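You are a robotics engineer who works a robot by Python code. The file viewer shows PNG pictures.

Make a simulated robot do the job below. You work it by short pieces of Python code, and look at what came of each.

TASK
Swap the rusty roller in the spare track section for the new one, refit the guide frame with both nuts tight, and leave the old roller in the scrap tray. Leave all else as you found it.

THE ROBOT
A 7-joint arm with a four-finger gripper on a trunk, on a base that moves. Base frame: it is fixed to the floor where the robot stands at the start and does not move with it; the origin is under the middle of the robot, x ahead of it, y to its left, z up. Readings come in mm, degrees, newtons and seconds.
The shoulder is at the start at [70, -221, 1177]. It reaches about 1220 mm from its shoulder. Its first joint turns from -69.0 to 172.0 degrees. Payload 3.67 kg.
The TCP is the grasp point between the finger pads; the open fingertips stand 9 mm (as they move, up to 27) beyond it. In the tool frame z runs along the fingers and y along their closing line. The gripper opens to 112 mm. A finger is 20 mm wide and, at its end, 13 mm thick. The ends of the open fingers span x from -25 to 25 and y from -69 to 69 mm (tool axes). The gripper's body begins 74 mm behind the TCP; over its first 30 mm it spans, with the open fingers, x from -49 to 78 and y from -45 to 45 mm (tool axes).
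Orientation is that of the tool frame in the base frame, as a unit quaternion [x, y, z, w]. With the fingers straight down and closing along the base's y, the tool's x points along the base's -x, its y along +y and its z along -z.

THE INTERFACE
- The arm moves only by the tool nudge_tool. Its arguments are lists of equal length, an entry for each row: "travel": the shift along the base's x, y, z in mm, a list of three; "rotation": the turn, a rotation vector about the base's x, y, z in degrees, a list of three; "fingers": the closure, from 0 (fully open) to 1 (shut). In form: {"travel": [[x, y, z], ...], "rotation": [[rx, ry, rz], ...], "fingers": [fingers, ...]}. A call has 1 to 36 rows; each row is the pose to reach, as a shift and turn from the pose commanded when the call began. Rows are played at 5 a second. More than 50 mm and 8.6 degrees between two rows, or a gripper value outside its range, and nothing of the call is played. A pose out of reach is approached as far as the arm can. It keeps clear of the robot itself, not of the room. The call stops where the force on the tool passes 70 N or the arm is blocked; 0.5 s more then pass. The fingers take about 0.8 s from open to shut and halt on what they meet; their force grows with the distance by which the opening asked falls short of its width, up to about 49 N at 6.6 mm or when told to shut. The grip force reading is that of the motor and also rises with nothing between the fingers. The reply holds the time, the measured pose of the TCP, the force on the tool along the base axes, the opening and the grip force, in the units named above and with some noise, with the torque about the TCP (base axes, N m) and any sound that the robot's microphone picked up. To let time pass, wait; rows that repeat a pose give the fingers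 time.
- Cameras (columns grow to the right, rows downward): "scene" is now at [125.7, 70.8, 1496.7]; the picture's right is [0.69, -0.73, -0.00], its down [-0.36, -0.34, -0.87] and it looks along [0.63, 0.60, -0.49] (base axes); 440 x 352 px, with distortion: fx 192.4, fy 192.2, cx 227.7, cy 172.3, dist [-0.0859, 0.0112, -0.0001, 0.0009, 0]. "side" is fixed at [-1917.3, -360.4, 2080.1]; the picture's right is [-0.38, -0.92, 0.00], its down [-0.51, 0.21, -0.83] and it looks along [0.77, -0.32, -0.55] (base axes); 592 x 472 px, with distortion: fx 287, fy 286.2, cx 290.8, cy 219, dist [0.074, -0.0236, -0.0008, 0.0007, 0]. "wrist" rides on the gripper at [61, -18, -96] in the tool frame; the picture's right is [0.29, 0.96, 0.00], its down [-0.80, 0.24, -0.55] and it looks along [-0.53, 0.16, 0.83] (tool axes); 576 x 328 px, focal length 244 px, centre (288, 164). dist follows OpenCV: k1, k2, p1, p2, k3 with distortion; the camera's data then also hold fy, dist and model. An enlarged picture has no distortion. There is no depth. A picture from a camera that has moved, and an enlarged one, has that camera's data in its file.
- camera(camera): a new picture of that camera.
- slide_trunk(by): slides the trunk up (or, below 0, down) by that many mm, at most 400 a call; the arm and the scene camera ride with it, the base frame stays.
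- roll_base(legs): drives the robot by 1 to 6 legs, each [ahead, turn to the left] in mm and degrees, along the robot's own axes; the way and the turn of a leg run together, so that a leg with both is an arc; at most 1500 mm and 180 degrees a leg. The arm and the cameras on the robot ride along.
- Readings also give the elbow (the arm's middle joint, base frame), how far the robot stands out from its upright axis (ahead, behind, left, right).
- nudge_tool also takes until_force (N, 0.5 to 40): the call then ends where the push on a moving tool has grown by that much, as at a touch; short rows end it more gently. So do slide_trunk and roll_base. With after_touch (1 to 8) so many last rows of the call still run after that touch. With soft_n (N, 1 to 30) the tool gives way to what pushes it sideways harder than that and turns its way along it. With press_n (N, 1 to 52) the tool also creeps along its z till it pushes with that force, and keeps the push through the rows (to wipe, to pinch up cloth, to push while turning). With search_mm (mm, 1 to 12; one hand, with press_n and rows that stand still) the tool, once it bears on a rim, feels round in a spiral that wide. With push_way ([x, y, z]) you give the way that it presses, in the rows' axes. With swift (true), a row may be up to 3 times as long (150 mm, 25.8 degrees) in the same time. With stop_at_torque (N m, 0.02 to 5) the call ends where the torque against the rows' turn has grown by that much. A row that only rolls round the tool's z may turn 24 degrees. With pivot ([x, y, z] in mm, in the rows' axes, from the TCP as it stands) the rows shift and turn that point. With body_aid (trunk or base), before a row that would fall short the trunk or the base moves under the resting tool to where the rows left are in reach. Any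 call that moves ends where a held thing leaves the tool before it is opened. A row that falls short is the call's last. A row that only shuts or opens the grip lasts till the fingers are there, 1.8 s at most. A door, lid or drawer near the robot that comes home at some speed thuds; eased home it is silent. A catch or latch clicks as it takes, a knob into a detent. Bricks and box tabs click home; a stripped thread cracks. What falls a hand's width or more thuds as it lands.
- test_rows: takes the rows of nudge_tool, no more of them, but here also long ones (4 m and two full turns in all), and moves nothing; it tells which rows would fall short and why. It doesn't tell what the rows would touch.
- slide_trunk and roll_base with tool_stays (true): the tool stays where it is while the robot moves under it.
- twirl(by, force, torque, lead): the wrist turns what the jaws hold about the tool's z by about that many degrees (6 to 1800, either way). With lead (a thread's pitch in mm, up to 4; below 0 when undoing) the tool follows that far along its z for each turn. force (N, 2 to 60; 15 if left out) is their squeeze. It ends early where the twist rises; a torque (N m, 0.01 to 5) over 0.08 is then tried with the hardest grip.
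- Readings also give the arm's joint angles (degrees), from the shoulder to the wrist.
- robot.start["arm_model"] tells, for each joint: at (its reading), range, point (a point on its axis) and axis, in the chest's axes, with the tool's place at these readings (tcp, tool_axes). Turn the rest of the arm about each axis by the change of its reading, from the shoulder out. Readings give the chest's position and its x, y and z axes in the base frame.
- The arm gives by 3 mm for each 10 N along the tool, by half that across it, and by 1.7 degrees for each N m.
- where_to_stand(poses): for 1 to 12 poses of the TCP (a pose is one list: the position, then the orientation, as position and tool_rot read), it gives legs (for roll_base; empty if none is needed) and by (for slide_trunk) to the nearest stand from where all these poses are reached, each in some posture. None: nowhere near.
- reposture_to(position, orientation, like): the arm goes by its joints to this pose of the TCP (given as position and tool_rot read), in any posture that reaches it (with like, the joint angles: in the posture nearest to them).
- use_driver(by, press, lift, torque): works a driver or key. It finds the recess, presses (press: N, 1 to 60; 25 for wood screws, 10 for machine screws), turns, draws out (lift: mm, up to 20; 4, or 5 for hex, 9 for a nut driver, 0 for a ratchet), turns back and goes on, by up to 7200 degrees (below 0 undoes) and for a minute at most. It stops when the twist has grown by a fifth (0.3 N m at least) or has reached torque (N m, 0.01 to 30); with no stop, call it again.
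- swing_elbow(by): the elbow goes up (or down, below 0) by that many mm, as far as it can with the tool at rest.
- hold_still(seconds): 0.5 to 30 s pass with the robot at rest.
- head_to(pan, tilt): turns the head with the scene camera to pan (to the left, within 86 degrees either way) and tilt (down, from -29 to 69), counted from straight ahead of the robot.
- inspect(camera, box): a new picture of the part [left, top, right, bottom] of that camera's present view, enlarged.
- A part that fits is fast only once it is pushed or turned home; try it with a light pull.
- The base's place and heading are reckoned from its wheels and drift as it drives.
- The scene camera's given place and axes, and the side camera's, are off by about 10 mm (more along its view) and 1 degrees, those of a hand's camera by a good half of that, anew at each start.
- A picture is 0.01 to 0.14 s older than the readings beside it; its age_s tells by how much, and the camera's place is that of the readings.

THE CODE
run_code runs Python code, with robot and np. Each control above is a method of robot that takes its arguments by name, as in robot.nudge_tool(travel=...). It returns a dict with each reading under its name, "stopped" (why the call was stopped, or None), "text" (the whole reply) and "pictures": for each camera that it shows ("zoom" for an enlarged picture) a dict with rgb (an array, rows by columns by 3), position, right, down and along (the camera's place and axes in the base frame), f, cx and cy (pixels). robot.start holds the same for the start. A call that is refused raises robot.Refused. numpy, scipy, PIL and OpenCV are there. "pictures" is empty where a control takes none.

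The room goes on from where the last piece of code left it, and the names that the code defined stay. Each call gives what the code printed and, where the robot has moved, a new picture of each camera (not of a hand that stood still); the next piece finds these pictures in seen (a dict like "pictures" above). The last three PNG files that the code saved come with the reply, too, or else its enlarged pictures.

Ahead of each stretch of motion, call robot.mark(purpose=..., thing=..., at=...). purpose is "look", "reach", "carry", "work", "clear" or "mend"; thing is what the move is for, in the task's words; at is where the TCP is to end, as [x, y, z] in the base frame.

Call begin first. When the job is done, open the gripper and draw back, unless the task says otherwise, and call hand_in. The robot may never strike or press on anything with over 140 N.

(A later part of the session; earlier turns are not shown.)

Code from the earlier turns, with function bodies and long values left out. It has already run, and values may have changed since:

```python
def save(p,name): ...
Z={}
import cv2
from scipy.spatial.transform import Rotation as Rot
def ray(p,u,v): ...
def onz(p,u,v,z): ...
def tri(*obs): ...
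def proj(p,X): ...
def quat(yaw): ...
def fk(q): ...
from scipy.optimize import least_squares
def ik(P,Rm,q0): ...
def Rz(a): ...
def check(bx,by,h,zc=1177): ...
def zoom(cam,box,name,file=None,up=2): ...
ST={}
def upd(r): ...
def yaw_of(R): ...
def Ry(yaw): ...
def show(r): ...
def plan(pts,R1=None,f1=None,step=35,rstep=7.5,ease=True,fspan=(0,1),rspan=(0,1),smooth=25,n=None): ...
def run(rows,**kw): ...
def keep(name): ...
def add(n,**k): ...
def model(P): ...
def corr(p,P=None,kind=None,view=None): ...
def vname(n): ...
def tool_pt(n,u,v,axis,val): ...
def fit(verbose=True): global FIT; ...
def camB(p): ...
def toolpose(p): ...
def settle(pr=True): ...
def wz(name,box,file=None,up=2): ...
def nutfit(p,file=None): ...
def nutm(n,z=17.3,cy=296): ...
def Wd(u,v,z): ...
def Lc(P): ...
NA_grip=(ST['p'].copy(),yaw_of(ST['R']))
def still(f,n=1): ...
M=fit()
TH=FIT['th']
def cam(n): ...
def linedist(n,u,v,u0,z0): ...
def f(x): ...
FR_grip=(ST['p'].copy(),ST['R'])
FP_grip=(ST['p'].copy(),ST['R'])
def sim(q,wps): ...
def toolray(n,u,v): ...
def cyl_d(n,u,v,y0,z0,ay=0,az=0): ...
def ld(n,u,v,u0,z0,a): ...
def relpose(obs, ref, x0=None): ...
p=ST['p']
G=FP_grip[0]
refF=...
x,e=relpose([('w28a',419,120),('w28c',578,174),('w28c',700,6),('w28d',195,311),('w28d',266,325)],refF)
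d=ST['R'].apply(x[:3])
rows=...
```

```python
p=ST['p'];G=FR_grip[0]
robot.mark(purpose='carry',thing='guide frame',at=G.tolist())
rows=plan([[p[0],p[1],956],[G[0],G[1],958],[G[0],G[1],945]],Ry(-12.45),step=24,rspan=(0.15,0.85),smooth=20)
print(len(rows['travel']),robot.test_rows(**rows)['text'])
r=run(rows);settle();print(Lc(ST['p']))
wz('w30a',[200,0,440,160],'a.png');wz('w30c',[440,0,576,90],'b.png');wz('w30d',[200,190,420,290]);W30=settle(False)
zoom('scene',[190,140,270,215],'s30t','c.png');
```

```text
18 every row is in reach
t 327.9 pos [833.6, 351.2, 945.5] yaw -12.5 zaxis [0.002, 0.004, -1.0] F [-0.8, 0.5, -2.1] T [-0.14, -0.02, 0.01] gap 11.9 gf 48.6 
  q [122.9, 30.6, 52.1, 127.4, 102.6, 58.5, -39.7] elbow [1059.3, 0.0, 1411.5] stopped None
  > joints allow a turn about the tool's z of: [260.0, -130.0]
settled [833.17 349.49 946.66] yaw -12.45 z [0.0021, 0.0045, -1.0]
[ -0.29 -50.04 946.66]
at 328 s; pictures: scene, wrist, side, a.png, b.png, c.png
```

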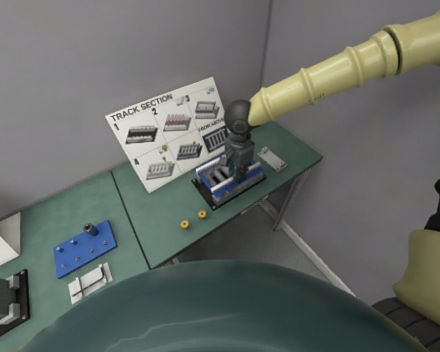

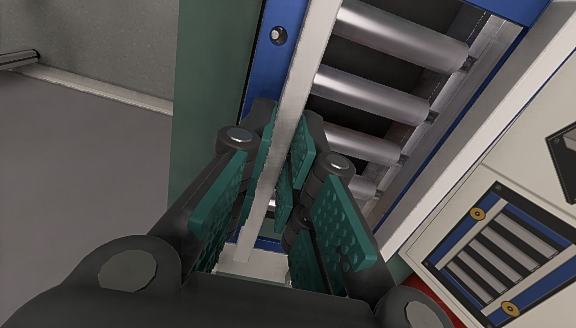

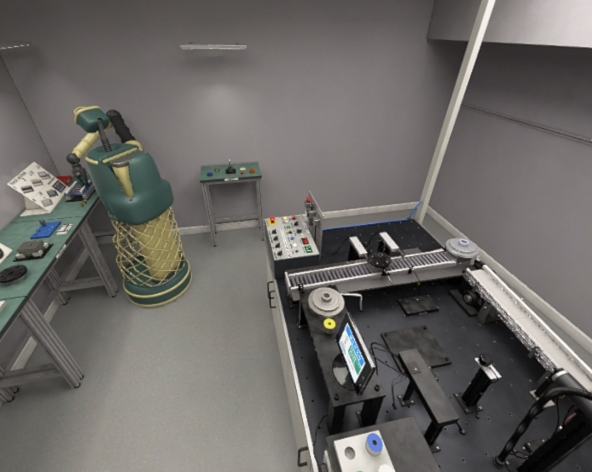

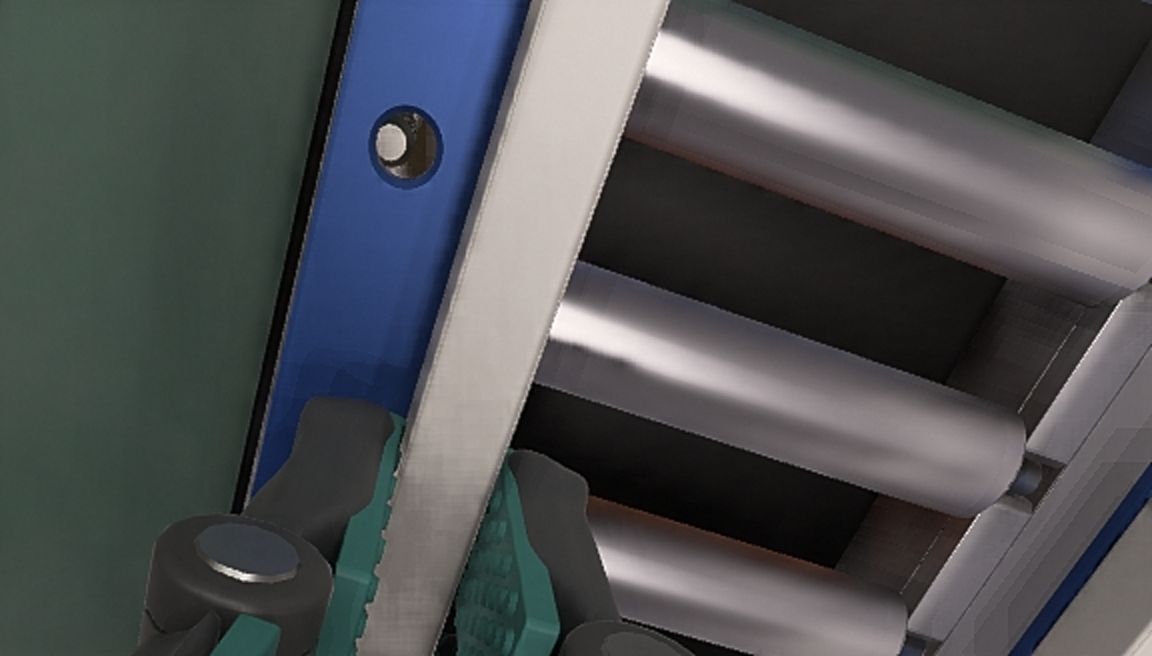

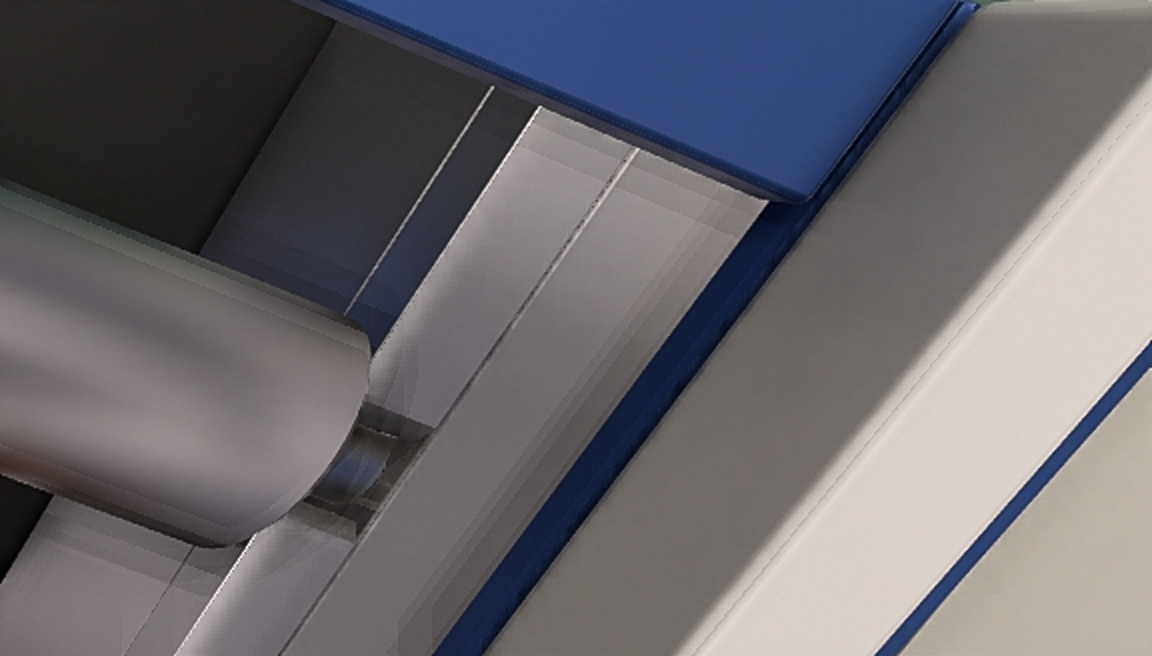

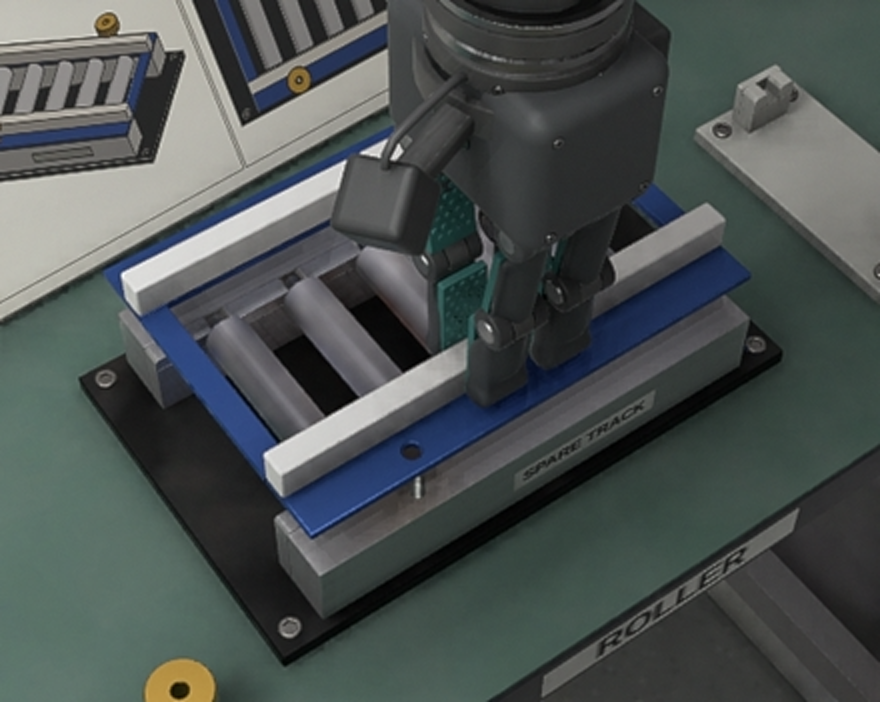

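```python
save(Z['w30d'],'a.png')
def world_pt(n,u,v,z): return onz(corr(Z[n],kind='w'),u,v,z)
# track features in the world as seen at lift-off (picture w16); block top = frame top - 3
zt=FR_grip[0][2]-31.5-3
feat=[('w16a',401,132,zt+13),('w16c',399,410,zt),('w16c',323,517,zt),('w16a',1053,448,zt),('w16a',1021,492,zt),('w16a',935,622,zt)]
Wp=[world_pt(*f) for f in feat];print([Lc(w) for w in Wp])
now=[('w30a',390,143),('w30c',433,428),('w30c',356,539),('w30a',1064,467),('w30a',1032,511),('w30a',944,642)]
def trackfit(Wp,now):
    def f(x):
        out=[]
        for X,(n,u,v) in zip(Wp,now):
            o,d=ray(corr(Z[n],kind='w'),u,v);Y=Rz(x[3])@(X-Wp[0])+Wp[0]+x[:3];w=Y-o;out.append(w-d*(w@d))
        return np.ravel(out)
    s=least_squares(f,np.zeros(4));return s.x,np.abs(s.fun).max()
x,e=trackfit(Wp,now);print('track appears shifted by',x,e)
stud=Wp[0]+x[:3]
hole=Z['w30a']['tp']+Z['w30a']['tR'].apply(tool_pt('w30a',405,146,2,31))
print('stud',stud,'hole',hole,'diff',stud-hole,Rz(-TH)@(stud-hole))
hole16=Z['w16a']['tp']+Z['w16a']['tR'].apply(tool_pt('w16a',407,143,2,31.5));print('at lift-off',Rz(-TH)@(Wp[0]-hole16), yaw_of(Z['w16a']['tR']),yaw_of(Z['w30a']['tR']))
print('seated',tool_pt('w15a',400,156,2,21.5)-tool_pt('w15a',407,143,2,31.5))
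for n,c,d_,h,dz in (('w16',(778,196),(250,445),(407,143),0),('w30',(810,197),None,(405,146),-1)):
    print(n,tool_pt(n+'c',*c,2,31.5+dz*1.7))
```

```text
[array([-53.71, -66.22, 902.14]), array([-76.54,  51.92, 889.14]), array([-67.38,  51.66, 889.14]), array([-40.77,  51.69, 889.14]), array([-32.31,  51.35, 889.14]), array([ -5.07,  51.75, 889.14])]
track appears shifted by [ 0.09 -1.11  3.43 -0.05] 0.3182649548127472
stud [777.6  344.2  905.57] hole [776.63 346.44 915.52] diff [ 0.97 -2.24 -9.95] [ 1.44 -1.98 -9.95]
at lift-off [  0.73  -1.29 -17.13] -12.32469755785004 -12.454733844570546
seated [ -0.4   -0.31 -10.  ]
w16 [93.09 94.92 31.5 ]
w30 [93.35 95.51 29.8 ]
at 328 s; pictures: a.png
```

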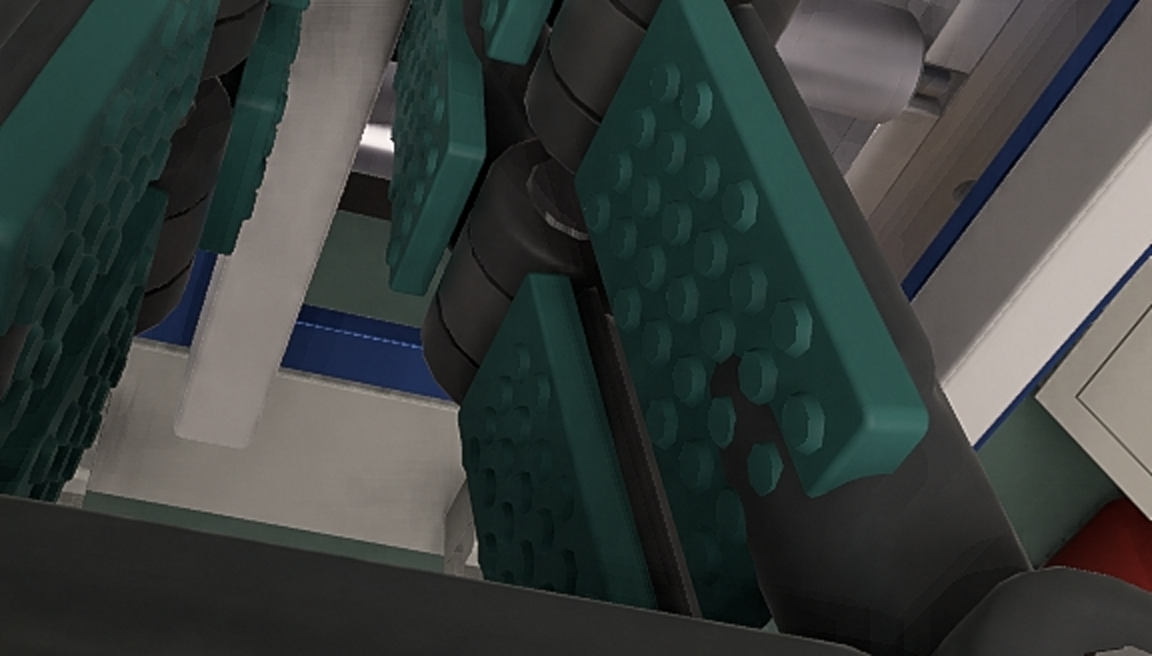

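```python
d=Rz(TH)@np.array([1.3,-1.6,0]);rv=Rz(TH)@np.array([-0.55,0,0])
tr=[d*.5+[0,0,-1],d+[0,0,-2.5],d+[0,0,-4]]+[d+[0,0,-z] for z in np.arange(5.5,24.1,1.5)]
ro=[rv*.5]+[rv]*(len(tr)-1)
rows=dict(travel=np.round(tr,2).tolist(),rotation=np.round(ro,3).tolist(),fingers=[1.0]*len(tr))
r=run(rows,until_force=5);settle();print(Lc(ST['p']))
wz('w31a',[200,0,440,160],'a.png');wz('w31d',[200,190,420,290],'b.png')
zoom('scene',[190,140,270,215],'s31t','c.png');
```

```text
t 331.9 pos [833.7, 346.7, 924.1] yaw -12.5 zaxis [0.002, -0.0, -1.0] F [-0.2, 0.1, -1.1] T [-0.02, -0.1, -0.04] gap 11.9 gf 48.8 
  q [121.4, 30.1, 50.7, 127.5, 100.3, 57.2, -38.6] elbow [1060.0, 8.2, 1400.3] stopped stopped in row 16: the force on the tool changed by as much as was asked; the commanded pose now lies on the row's line, as far along as the tool got
  > joints allow a turn about the tool's z of: [260.0, -130.0]
  > stopped in row 16: the force on the tool changed by as much as was asked; the commanded pose now lies on the row's line, as far along as the tool got
settled [833.32 347.35 923.89] yaw -12.56 z [0.0016, -0.0019, -1.0]
[  0.32 -52.1  923.89]
at 332 s; pictures: scene, wrist, side, a.png, b.png, c.png
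```

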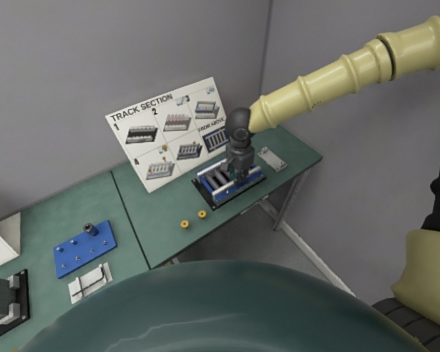

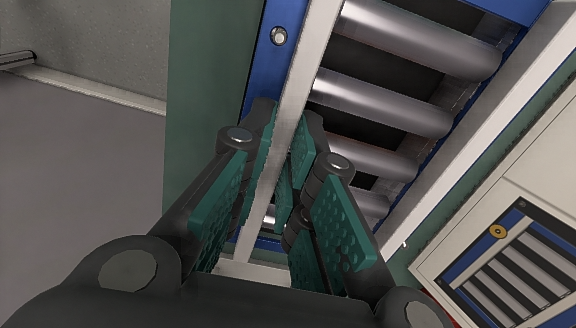

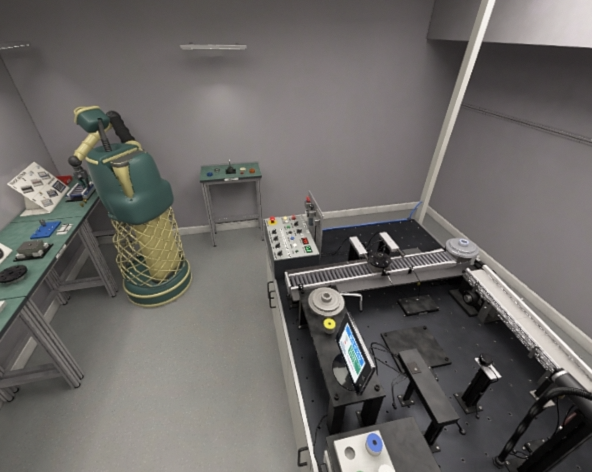

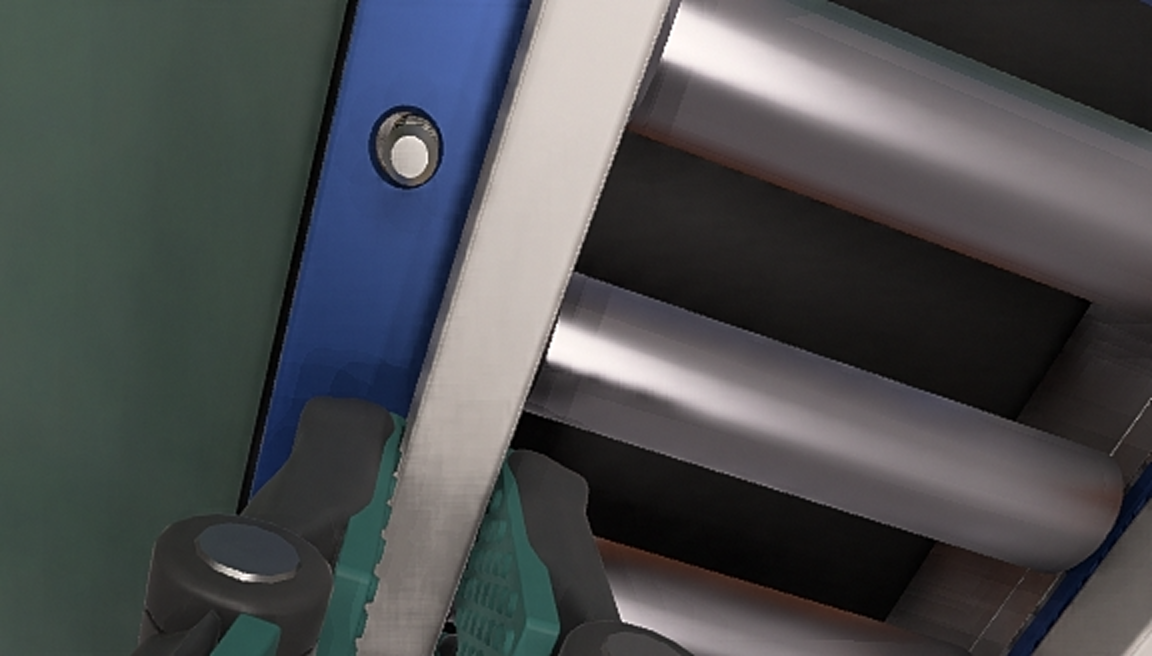

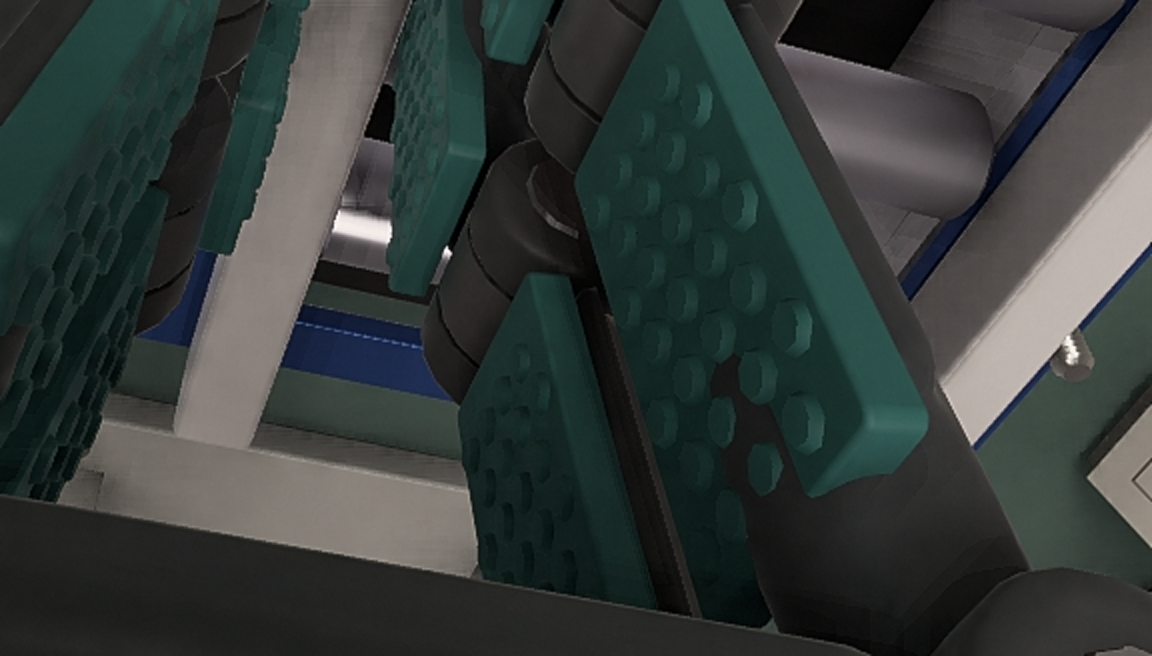

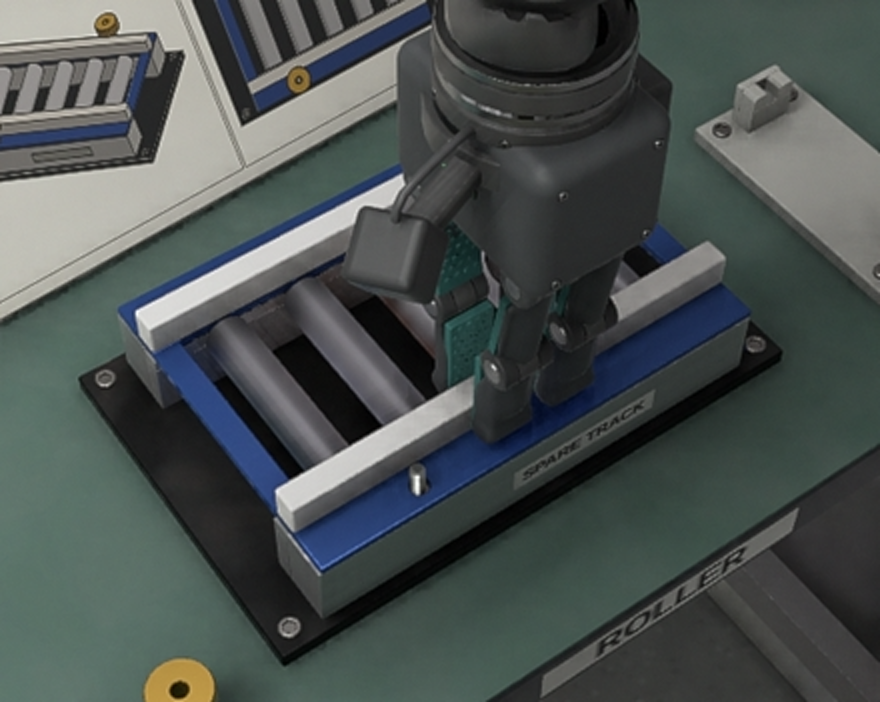

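```python
robot.mark(purpose='clear',thing='guide frame',at=(ST['p']+[0,0,35]).tolist())
r=run(still(0.76));settle()
p=ST['p'];G=NA_grip[0]
robot.mark(purpose='reach',thing='near nut',at=G.tolist())
rows=plan([[p[0],p[1],962],[G[0],G[1],962],[G[0],G[1],918]],Ry(-12.5),f1=0.66,fspan=(0.25,0.7),step=26,smooth=22)
print(len(rows['travel']),robot.test_rows(**rows)['text'])
r=run(rows);settle();print(Lc(ST['p']))
wz('w32b',[200,90,380,230],'a.png');wz('w32a',[200,60,380,200],'b.png')
zoom('scene',[190,145,272,213],'s32t','c.png');
```

```text
t 332.5 pos [834.2, 348.5, 922.5] yaw -12.5 zaxis [-0.004, -0.004, -1.0] F [0.0, 0.4, 1.0] T [-0.04, 0.01, 0.02] gap 26.9 gf 0.1 
  q [121.2, 30.1, 50.9, 127.2, 101.0, 57.4, -39.1] elbow [1062.1, 9.4, 1400.4] stopped None
  > mean force: [0.26, 0.24, -0.65]
  > joints allow a turn about the tool's z of: [260.0, -130.0]
settled [834.42 348.34 922.42] yaw -12.46 z [-0.0055, -0.0063, -1.0]
12 every row is in reach
t 335.4 pos [664.4, 358.5, 919.2] yaw -12.7 zaxis [0.006, -0.003, -1.0] F [0.0, -0.9, 0.9] T [0.03, -0.01, 0.04] gap 38.0 gf 0.0 
  q [121.6, 12.6, 57.3, 132.7, 99.6, 52.3, -15.7] elbow [983.1, 147.0, 1429.7] stopped None
  > joints allow a turn about the tool's z of: [220.0, -150.0]
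settled [664.09 358.11 918.75] yaw -12.69 z [0.0042, -0.0038, -1.0]
[-167.2   -78.36  918.75]
at 335 s; pictures: scene, wrist, side, a.png, b.png, c.png
```

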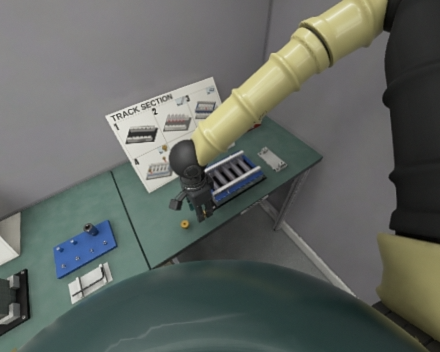

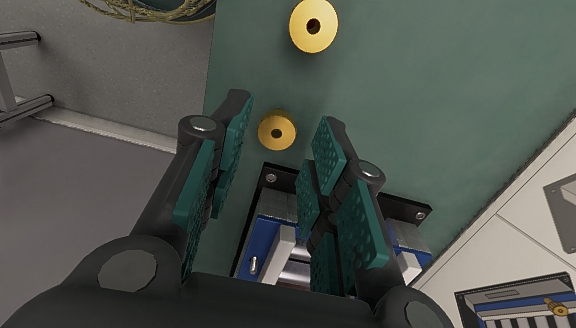

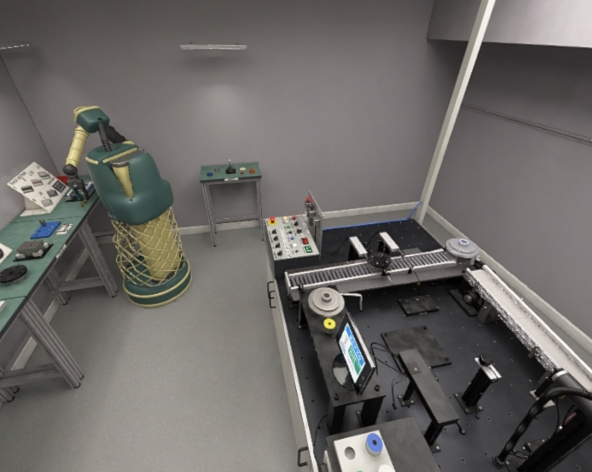

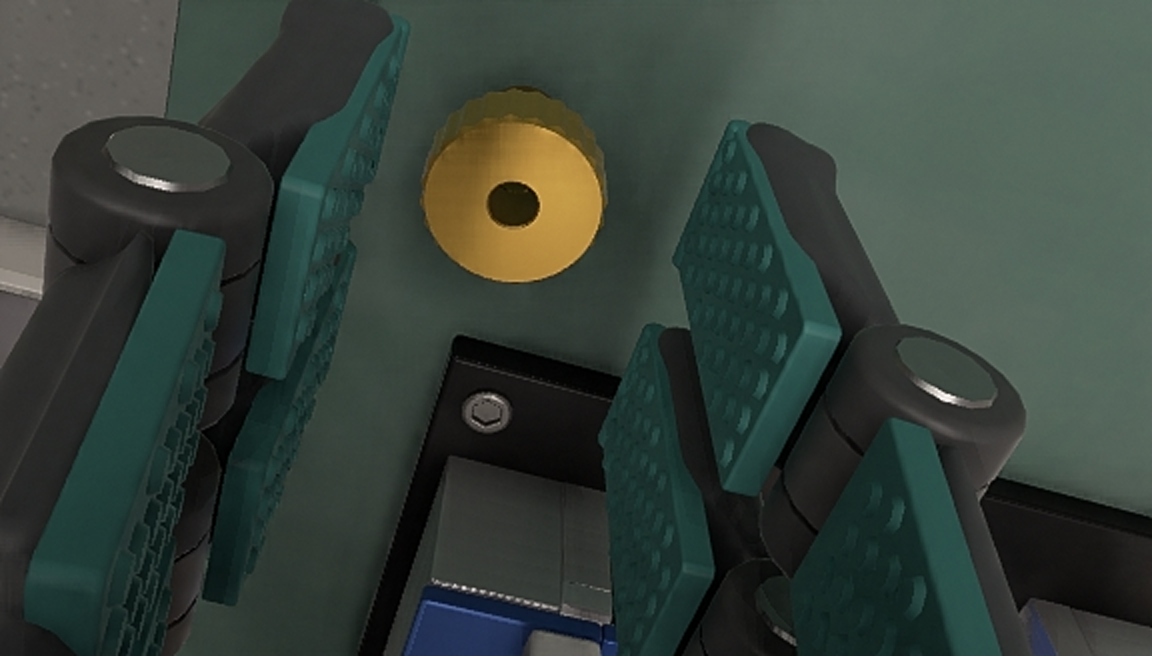

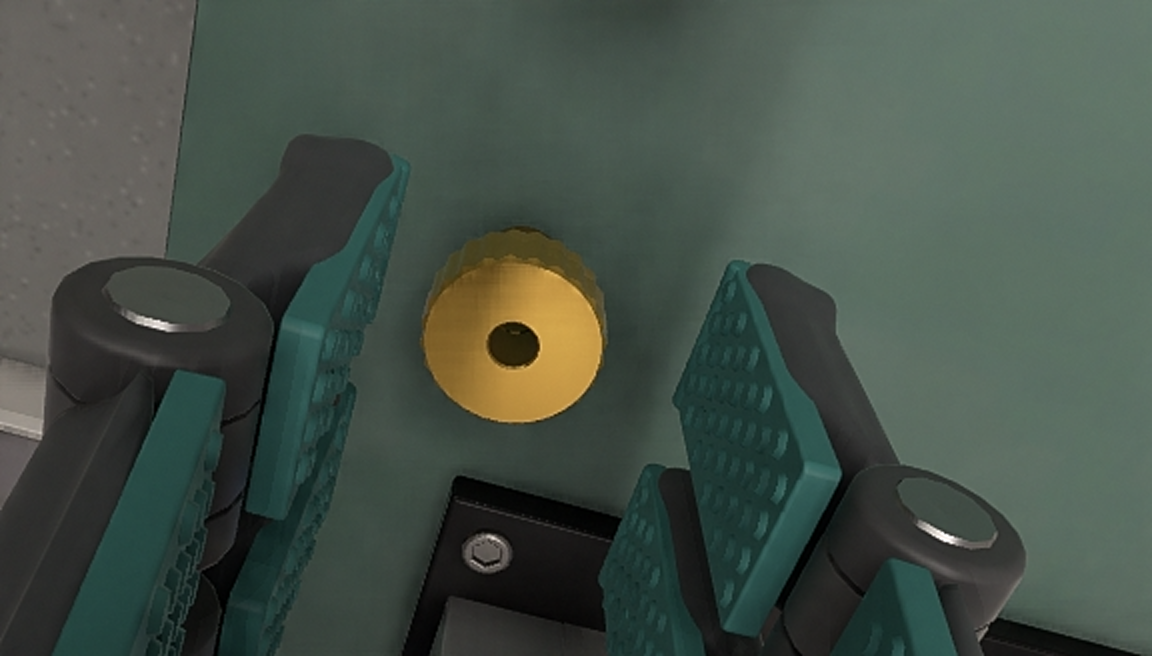

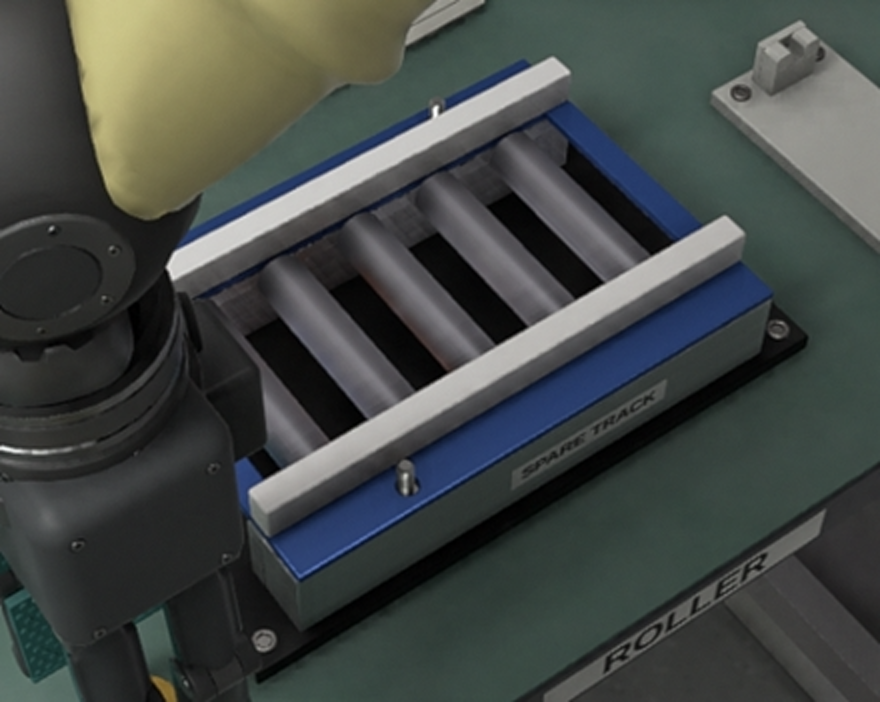

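```python
refN=tool_pt('w7b',513,287,2,17.7);print('held ref',refN)
X=tool_pt('w32b',513,204,2,40.4);print(X);nutm('w32b',40.4,204)
d=ST['R'].apply(X-refN+[0,0,0.7]);print(d)
r=run(plan([ST['p']+d],Ry(-12.6),step=8),until_force=5);settle()
wz('w33b',[200,90,380,230],'a.png');nutm('w33b')
```

```text
held ref [-0.    0.04 17.7 ]
[-0.47 -0.85 40.4 ]
w32b [-0.55 -0.78 12.32] 0.06044544788326695
[  0.36  -1.07 -23.39]
t 336.7 pos [666.0, 358.2, 894.5] yaw -12.7 zaxis [-0.004, 0.002, -1.0] F [-0.2, 0.0, 1.0] T [0.02, -0.02, -0.02] gap 38.0 gf 0.0 
  q [119.9, 11.7, 55.4, 132.7, 95.9, 50.6, -13.7] elbow [983.9, 156.1, 1416.1] stopped None
  > joints allow a turn about the tool's z of: [210.0, -160.0]
settled [663.56 358.08 895.05] yaw -12.53 z [-0.0042, 0.0032, -1.0]
w33b [-0.8   0.22 12.32] 0.06064329198995397
at 337 s; pictures: scene, wrist, side, a.png
```

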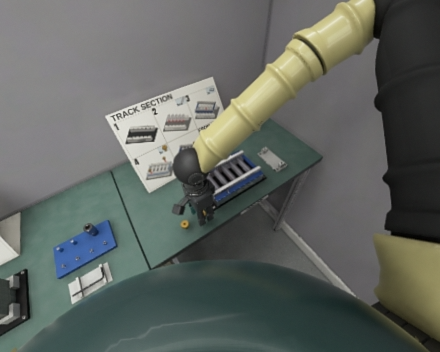

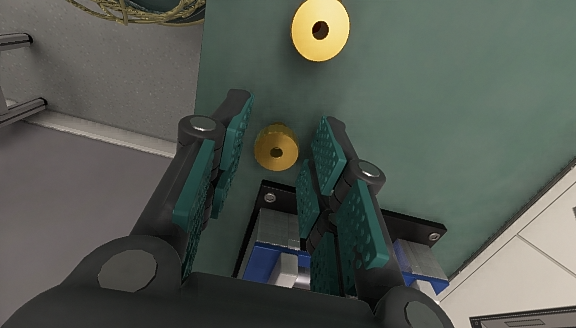

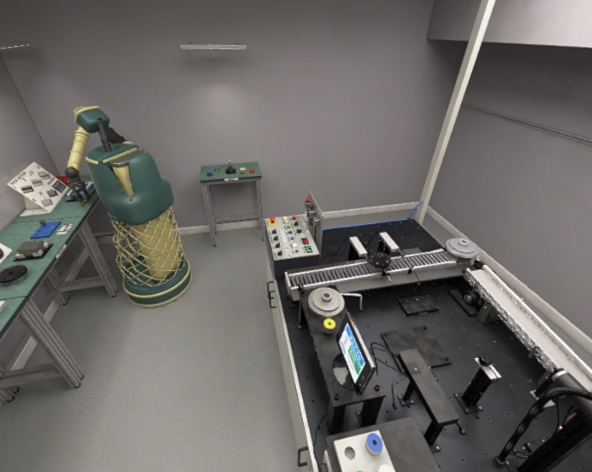

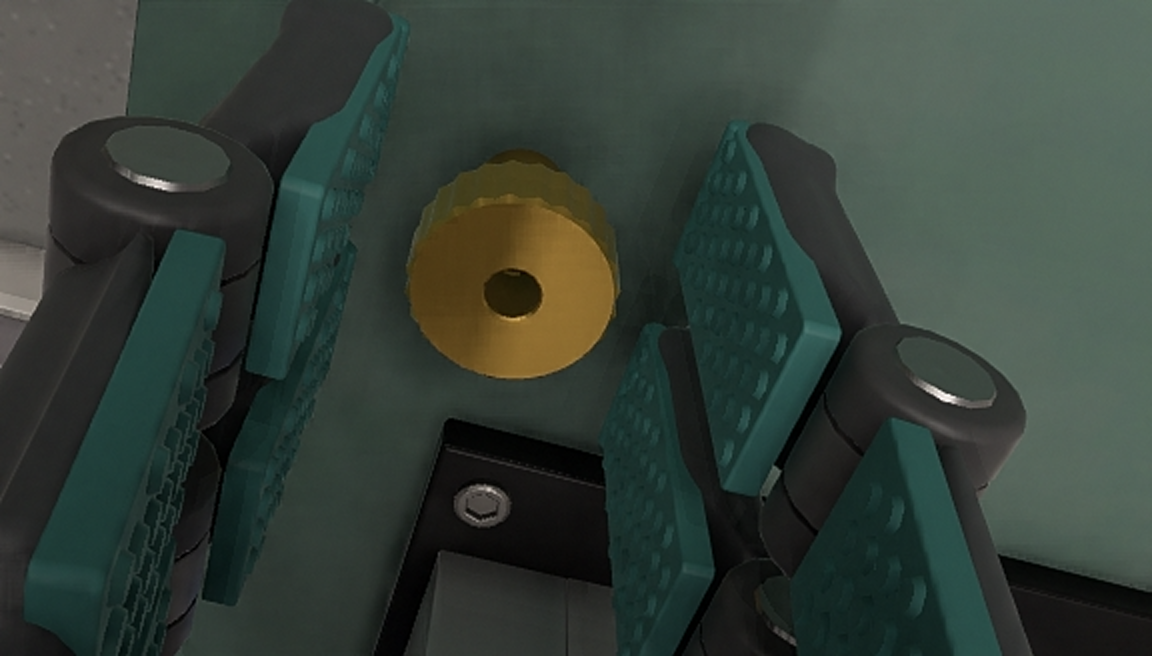

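```python
r=run(dict(travel=[[0,0,0]]*3,rotation=[[0,0,0]]*3,fingers=[0.74,0.80,1.0]));settle()
wz('w34b',[200,90,380,230]);nutm('w34b')
p=ST['p'];G=np.array([778.0,345.8,964])
robot.mark(purpose='carry',thing='near nut',at=[778.0,345.8,942])
rows=plan([[p[0],p[1],970],[G[0],G[1],972],G],Ry(-12.6),step=22,smooth=25)
r=run(rows);settle();print(Lc(ST['p']))
wz('w35a',[200,0,440,160],'a.png');wz('w35b',[230,85,330,185],'b.png')
zoom('scene',[195,155,255,210],'s35t','c.png');
```

```text
t 338.1 pos [665.9, 357.7, 894.3] yaw -12.7 zaxis [-0.006, 0.003, -1.0] F [0.6, 0.3, 0.5] T [0.04, 0.02, 0.02] gap 22.7 gf 45.8 
  q [119.9, 11.7, 55.4, 132.7, 95.8, 50.5, -13.6] elbow [983.9, 156.1, 1416.1] stopped None
  > mean force: [-0.28, -0.04, 0.25]
  > joints allow a turn about the tool's z of: [210.0, -160.0]
settled [665.26 356.22 894.31] yaw -12.55 z [-0.0032, 0.0017, -1.0]
w34b [-0.94 -0.   11.95] 0.10664469001505376
t 340.7 pos [776.9, 346.9, 964.1] yaw -12.5 zaxis [0.002, 0.002, -1.0] F [0.1, -0.2, 0.1] T [-0.01, -0.02, 0.01] gap 22.7 gf 45.2 
  q [124.9, 26.8, 54.9, 130.9, 104.3, 57.9, -33.1] elbow [1038.7, 23.6, 1433.5] stopped None
  > joints allow a turn about the tool's z of: [250.0, -140.0]
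settled [777.02 347.5  964.85] yaw -12.53 z [0.0037, 0.0023, -1.0]
[-54.66 -64.19 964.85]
at 341 s; pictures: scene, wrist, side, a.png, b.png, c.png
```

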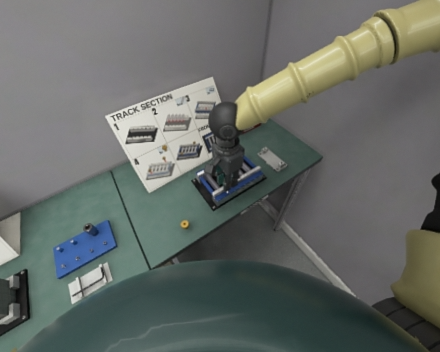

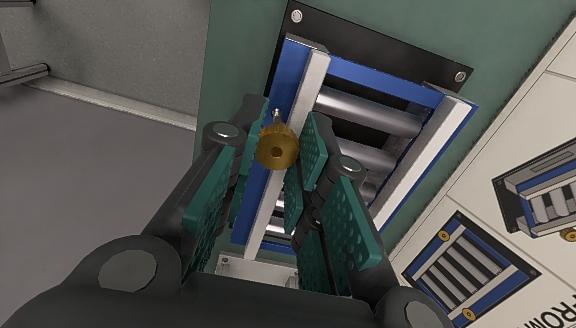

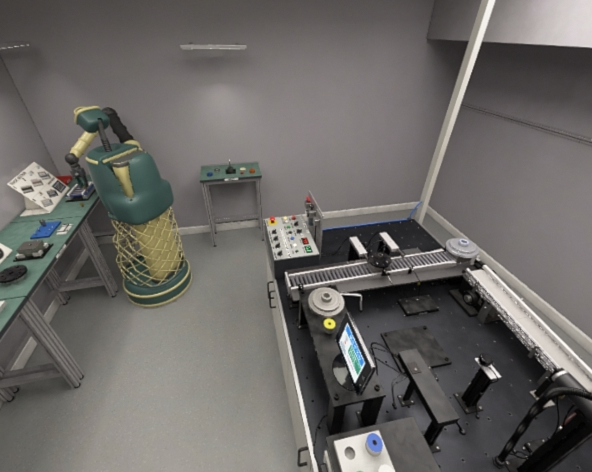

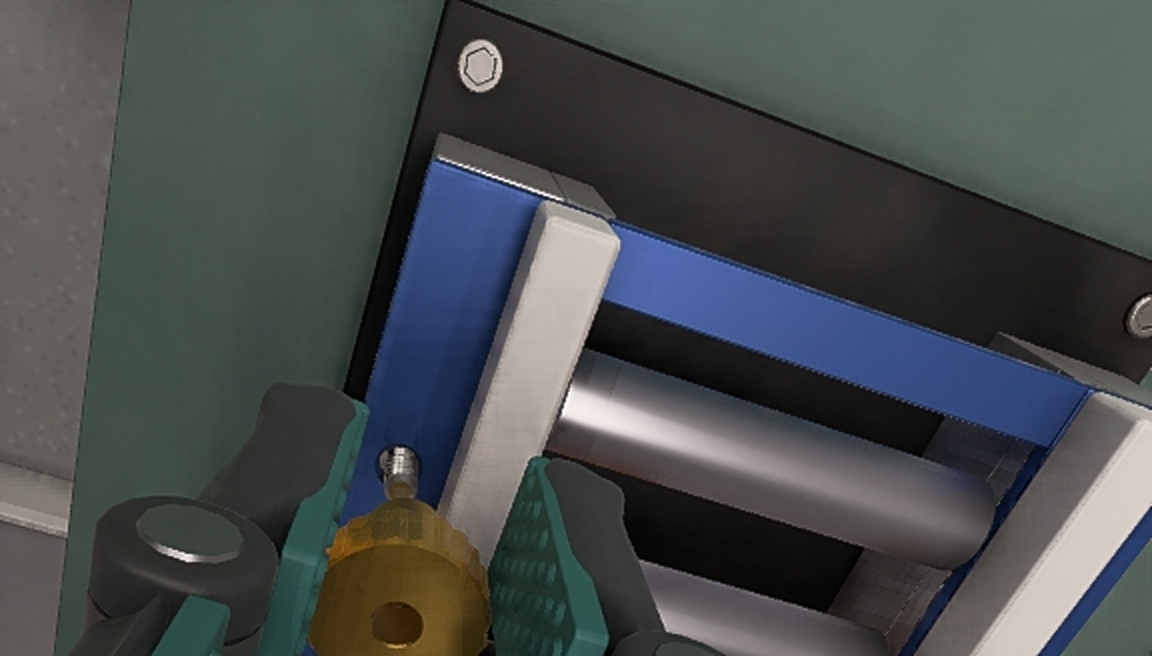

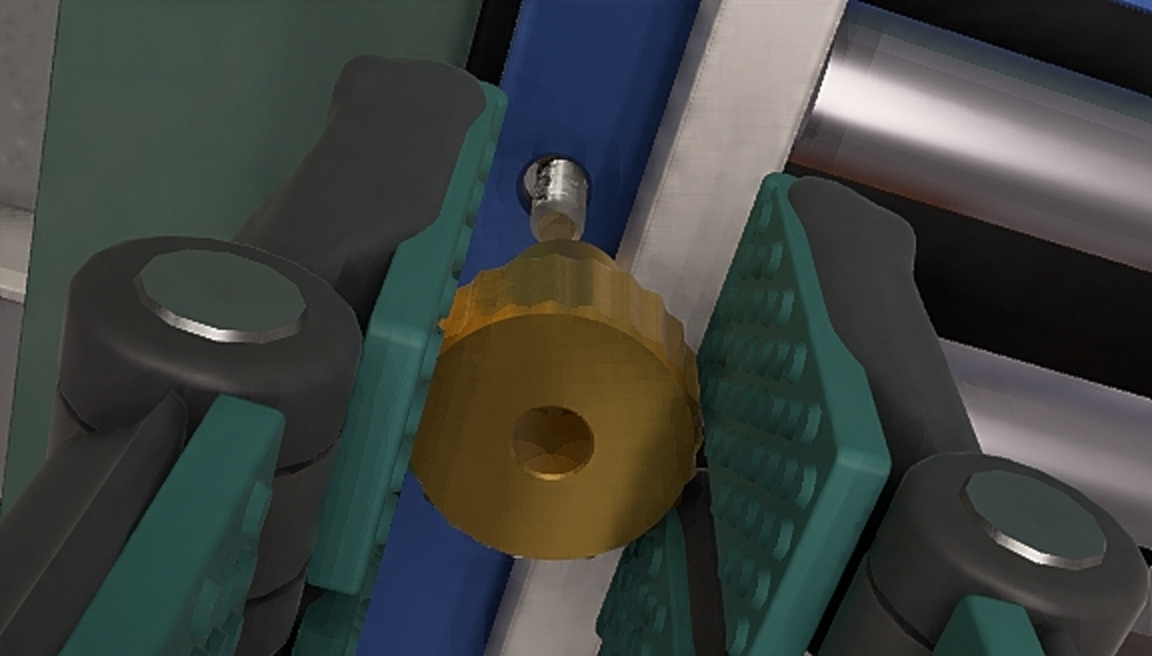

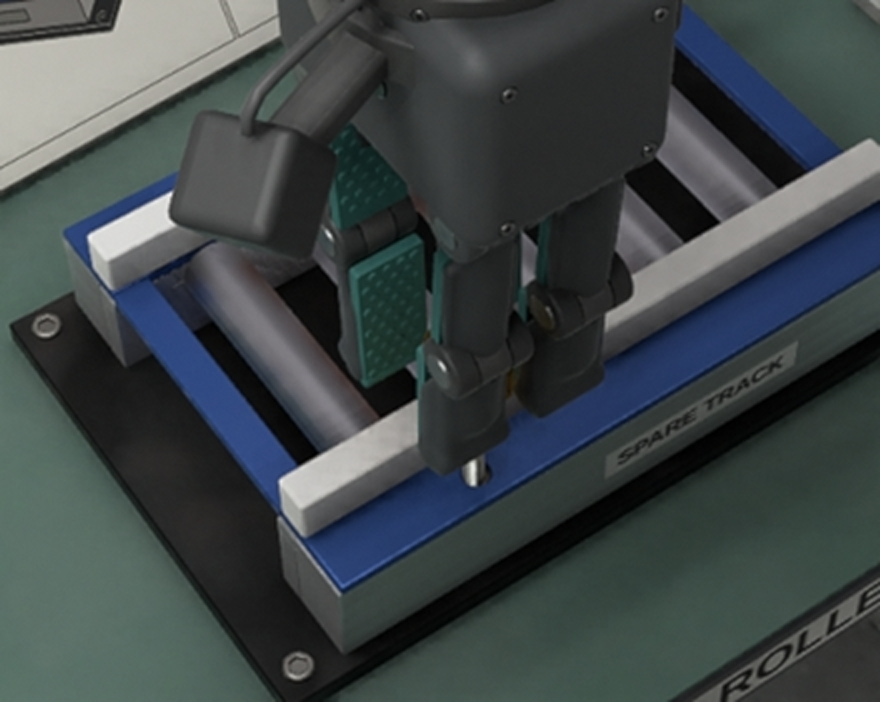

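```python
p=wz('w35c',[400,40,520,130],'a.png')
def blob(p,u,v,rad,thr=None):
    g=p['rgb'].astype(float).mean(2);yy,xx=np.mgrid[:g.shape[0],:g.shape[1]];m=(xx-u)**2+(yy-v)**2<rad**2
    t=thr or (g[m].max()+g[m].min())/2*0.75;mm=(m&(g>t)).astype(np.uint8)
    pts=cv2.convexHull(np.argwhere(mm)[:,::-1].astype(np.int32));Mo=cv2.moments(pts);return Mo['m10']/Mo['m00'],Mo['m01']/Mo['m00']
q=proj(corr(p,kind='w'),M['scFL']);q=blob(p,*q,55);print(q)
x,e=trackfit([M['scNL'],M['scFL'],M['plNL']],[('w35a',480,66),('w35c',*q),('w35a',449,-1)]);print(x,e)
nutW=Rz(x[3])@(M['nutN']-M['scNL'])+M['scNL']+x[:3]
tp,tR=Z['w35a']['tp'],Z['w35a']['tR']
print('seated nut top in tool',tR.inv().apply(nutW-tp),' stud top',tR.inv().apply(nutW-[0,0,19.5]-tp))
for z in (61,63,65): print(tool_pt('w35b',559,227,2,z))
print('held nut top',tool_pt('w35b',553,442,2,16.5),tool_pt('w35b',553,442,0,0),'foot edge',tool_pt('w35b',563,239,2,46), 'ref foot',tool_pt('w7b',520,143,2,47.3),tool_pt('w33b',519,150,2,46.5))
```

```text
(577.8714138758716, 269.10176401112506)
[-0.81  0.41  0.01 -0.02] 0.13549732887030252
seated nut top in tool [ 0.3  -1.57 42.86]  stud top [ 0.36 -1.63 62.36]
[ 0.15 -1.31 61.  ]
[-0.7  -1.15 63.  ]
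[-1.54 -0.99 65.  ]
held nut top [-0.05  0.1  16.5 ] [ 0.    0.09 16.42] foot edge [ 5.4  -1.78 46.  ] ref foot [ 5.49 -1.86 47.3 ] [ 4.79 -1.77 46.5 ]
at 341 s; pictures: a.png
```

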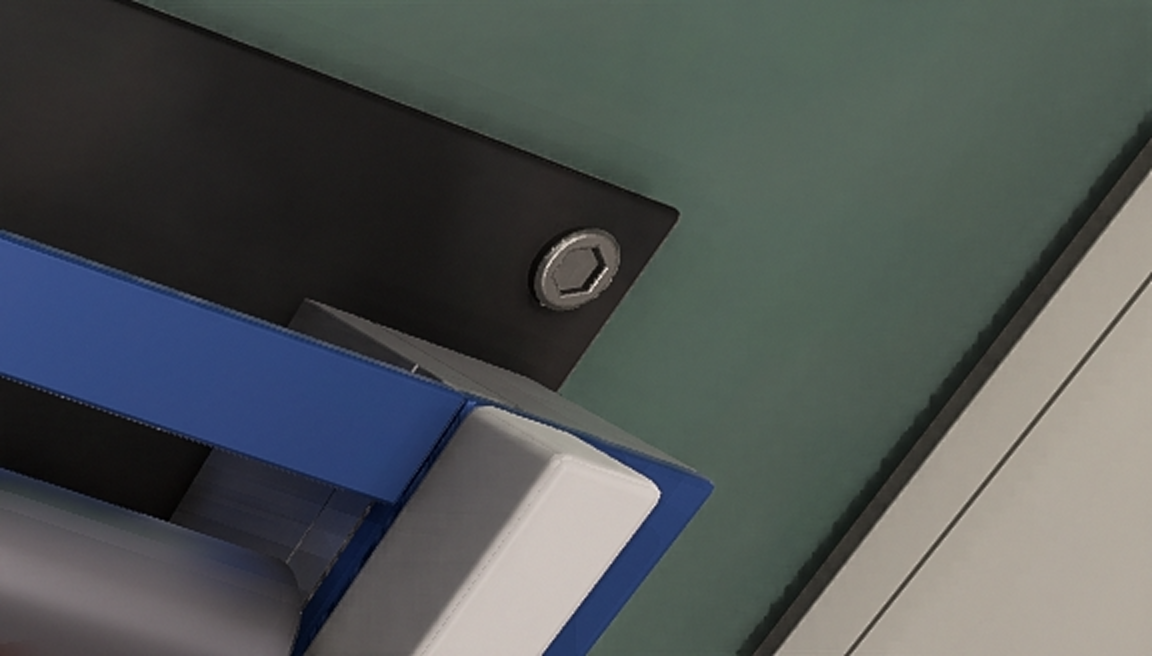

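```python
p0=ST['p'].copy()
d=ST['R'].apply([0.1,-1.5,16]);d[2]=0
tr=[d*.5+[0,0,-2],d+[0,0,-5],d+[0,0,-8.5],d+[0,0,-11.5]]+[d+[0,0,-z] for z in np.arange(13,27.1,1.0)]
rows=dict(travel=np.round(tr,2).tolist(),rotation=[[0,0,0]]*len(tr),fingers=[1.0]*len(tr))
r=run(rows,until_force=3);settle();print(ST['p']-p0)
wz('w36a',[200,0,440,160],'a.png');wz('w36b',[230,85,330,185],'b.png');pc=wz('w36c',[400,40,520,130])
zoom('scene',[195,155,255,210],'s36t','c.png');
```

```text
t 344.3 pos [777.5, 345.0, 942.5] yaw -12.5 zaxis [0.0, 0.004, -1.0] F [-1.9, -0.1, 0.1] T [0.02, 0.05, -0.02] gap 22.7 gf 45.8 
  q [123.3, 26.1, 53.5, 131.0, 101.6, 56.4, -31.6] elbow [1041.9, 36.7, 1422.6] stopped stopped in row 15: the force on the tool changed by as much as was asked; the commanded pose now lies on the row's line, as far along as the tool got
  > joints allow a turn about the tool's z of: [250.0, -140.0]
  > stopped in row 15: the force on the tool changed by as much as was asked; the commanded pose now lies on the row's line, as far along as the tool got
settled [776.44 346.46 941.93] yaw -12.53 z [0.0049, 0.0041, -1.0]
[ -0.58  -1.03 -22.91]
at 344 s; pictures: scene, wrist, side, a.png, b.png, c.png
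```

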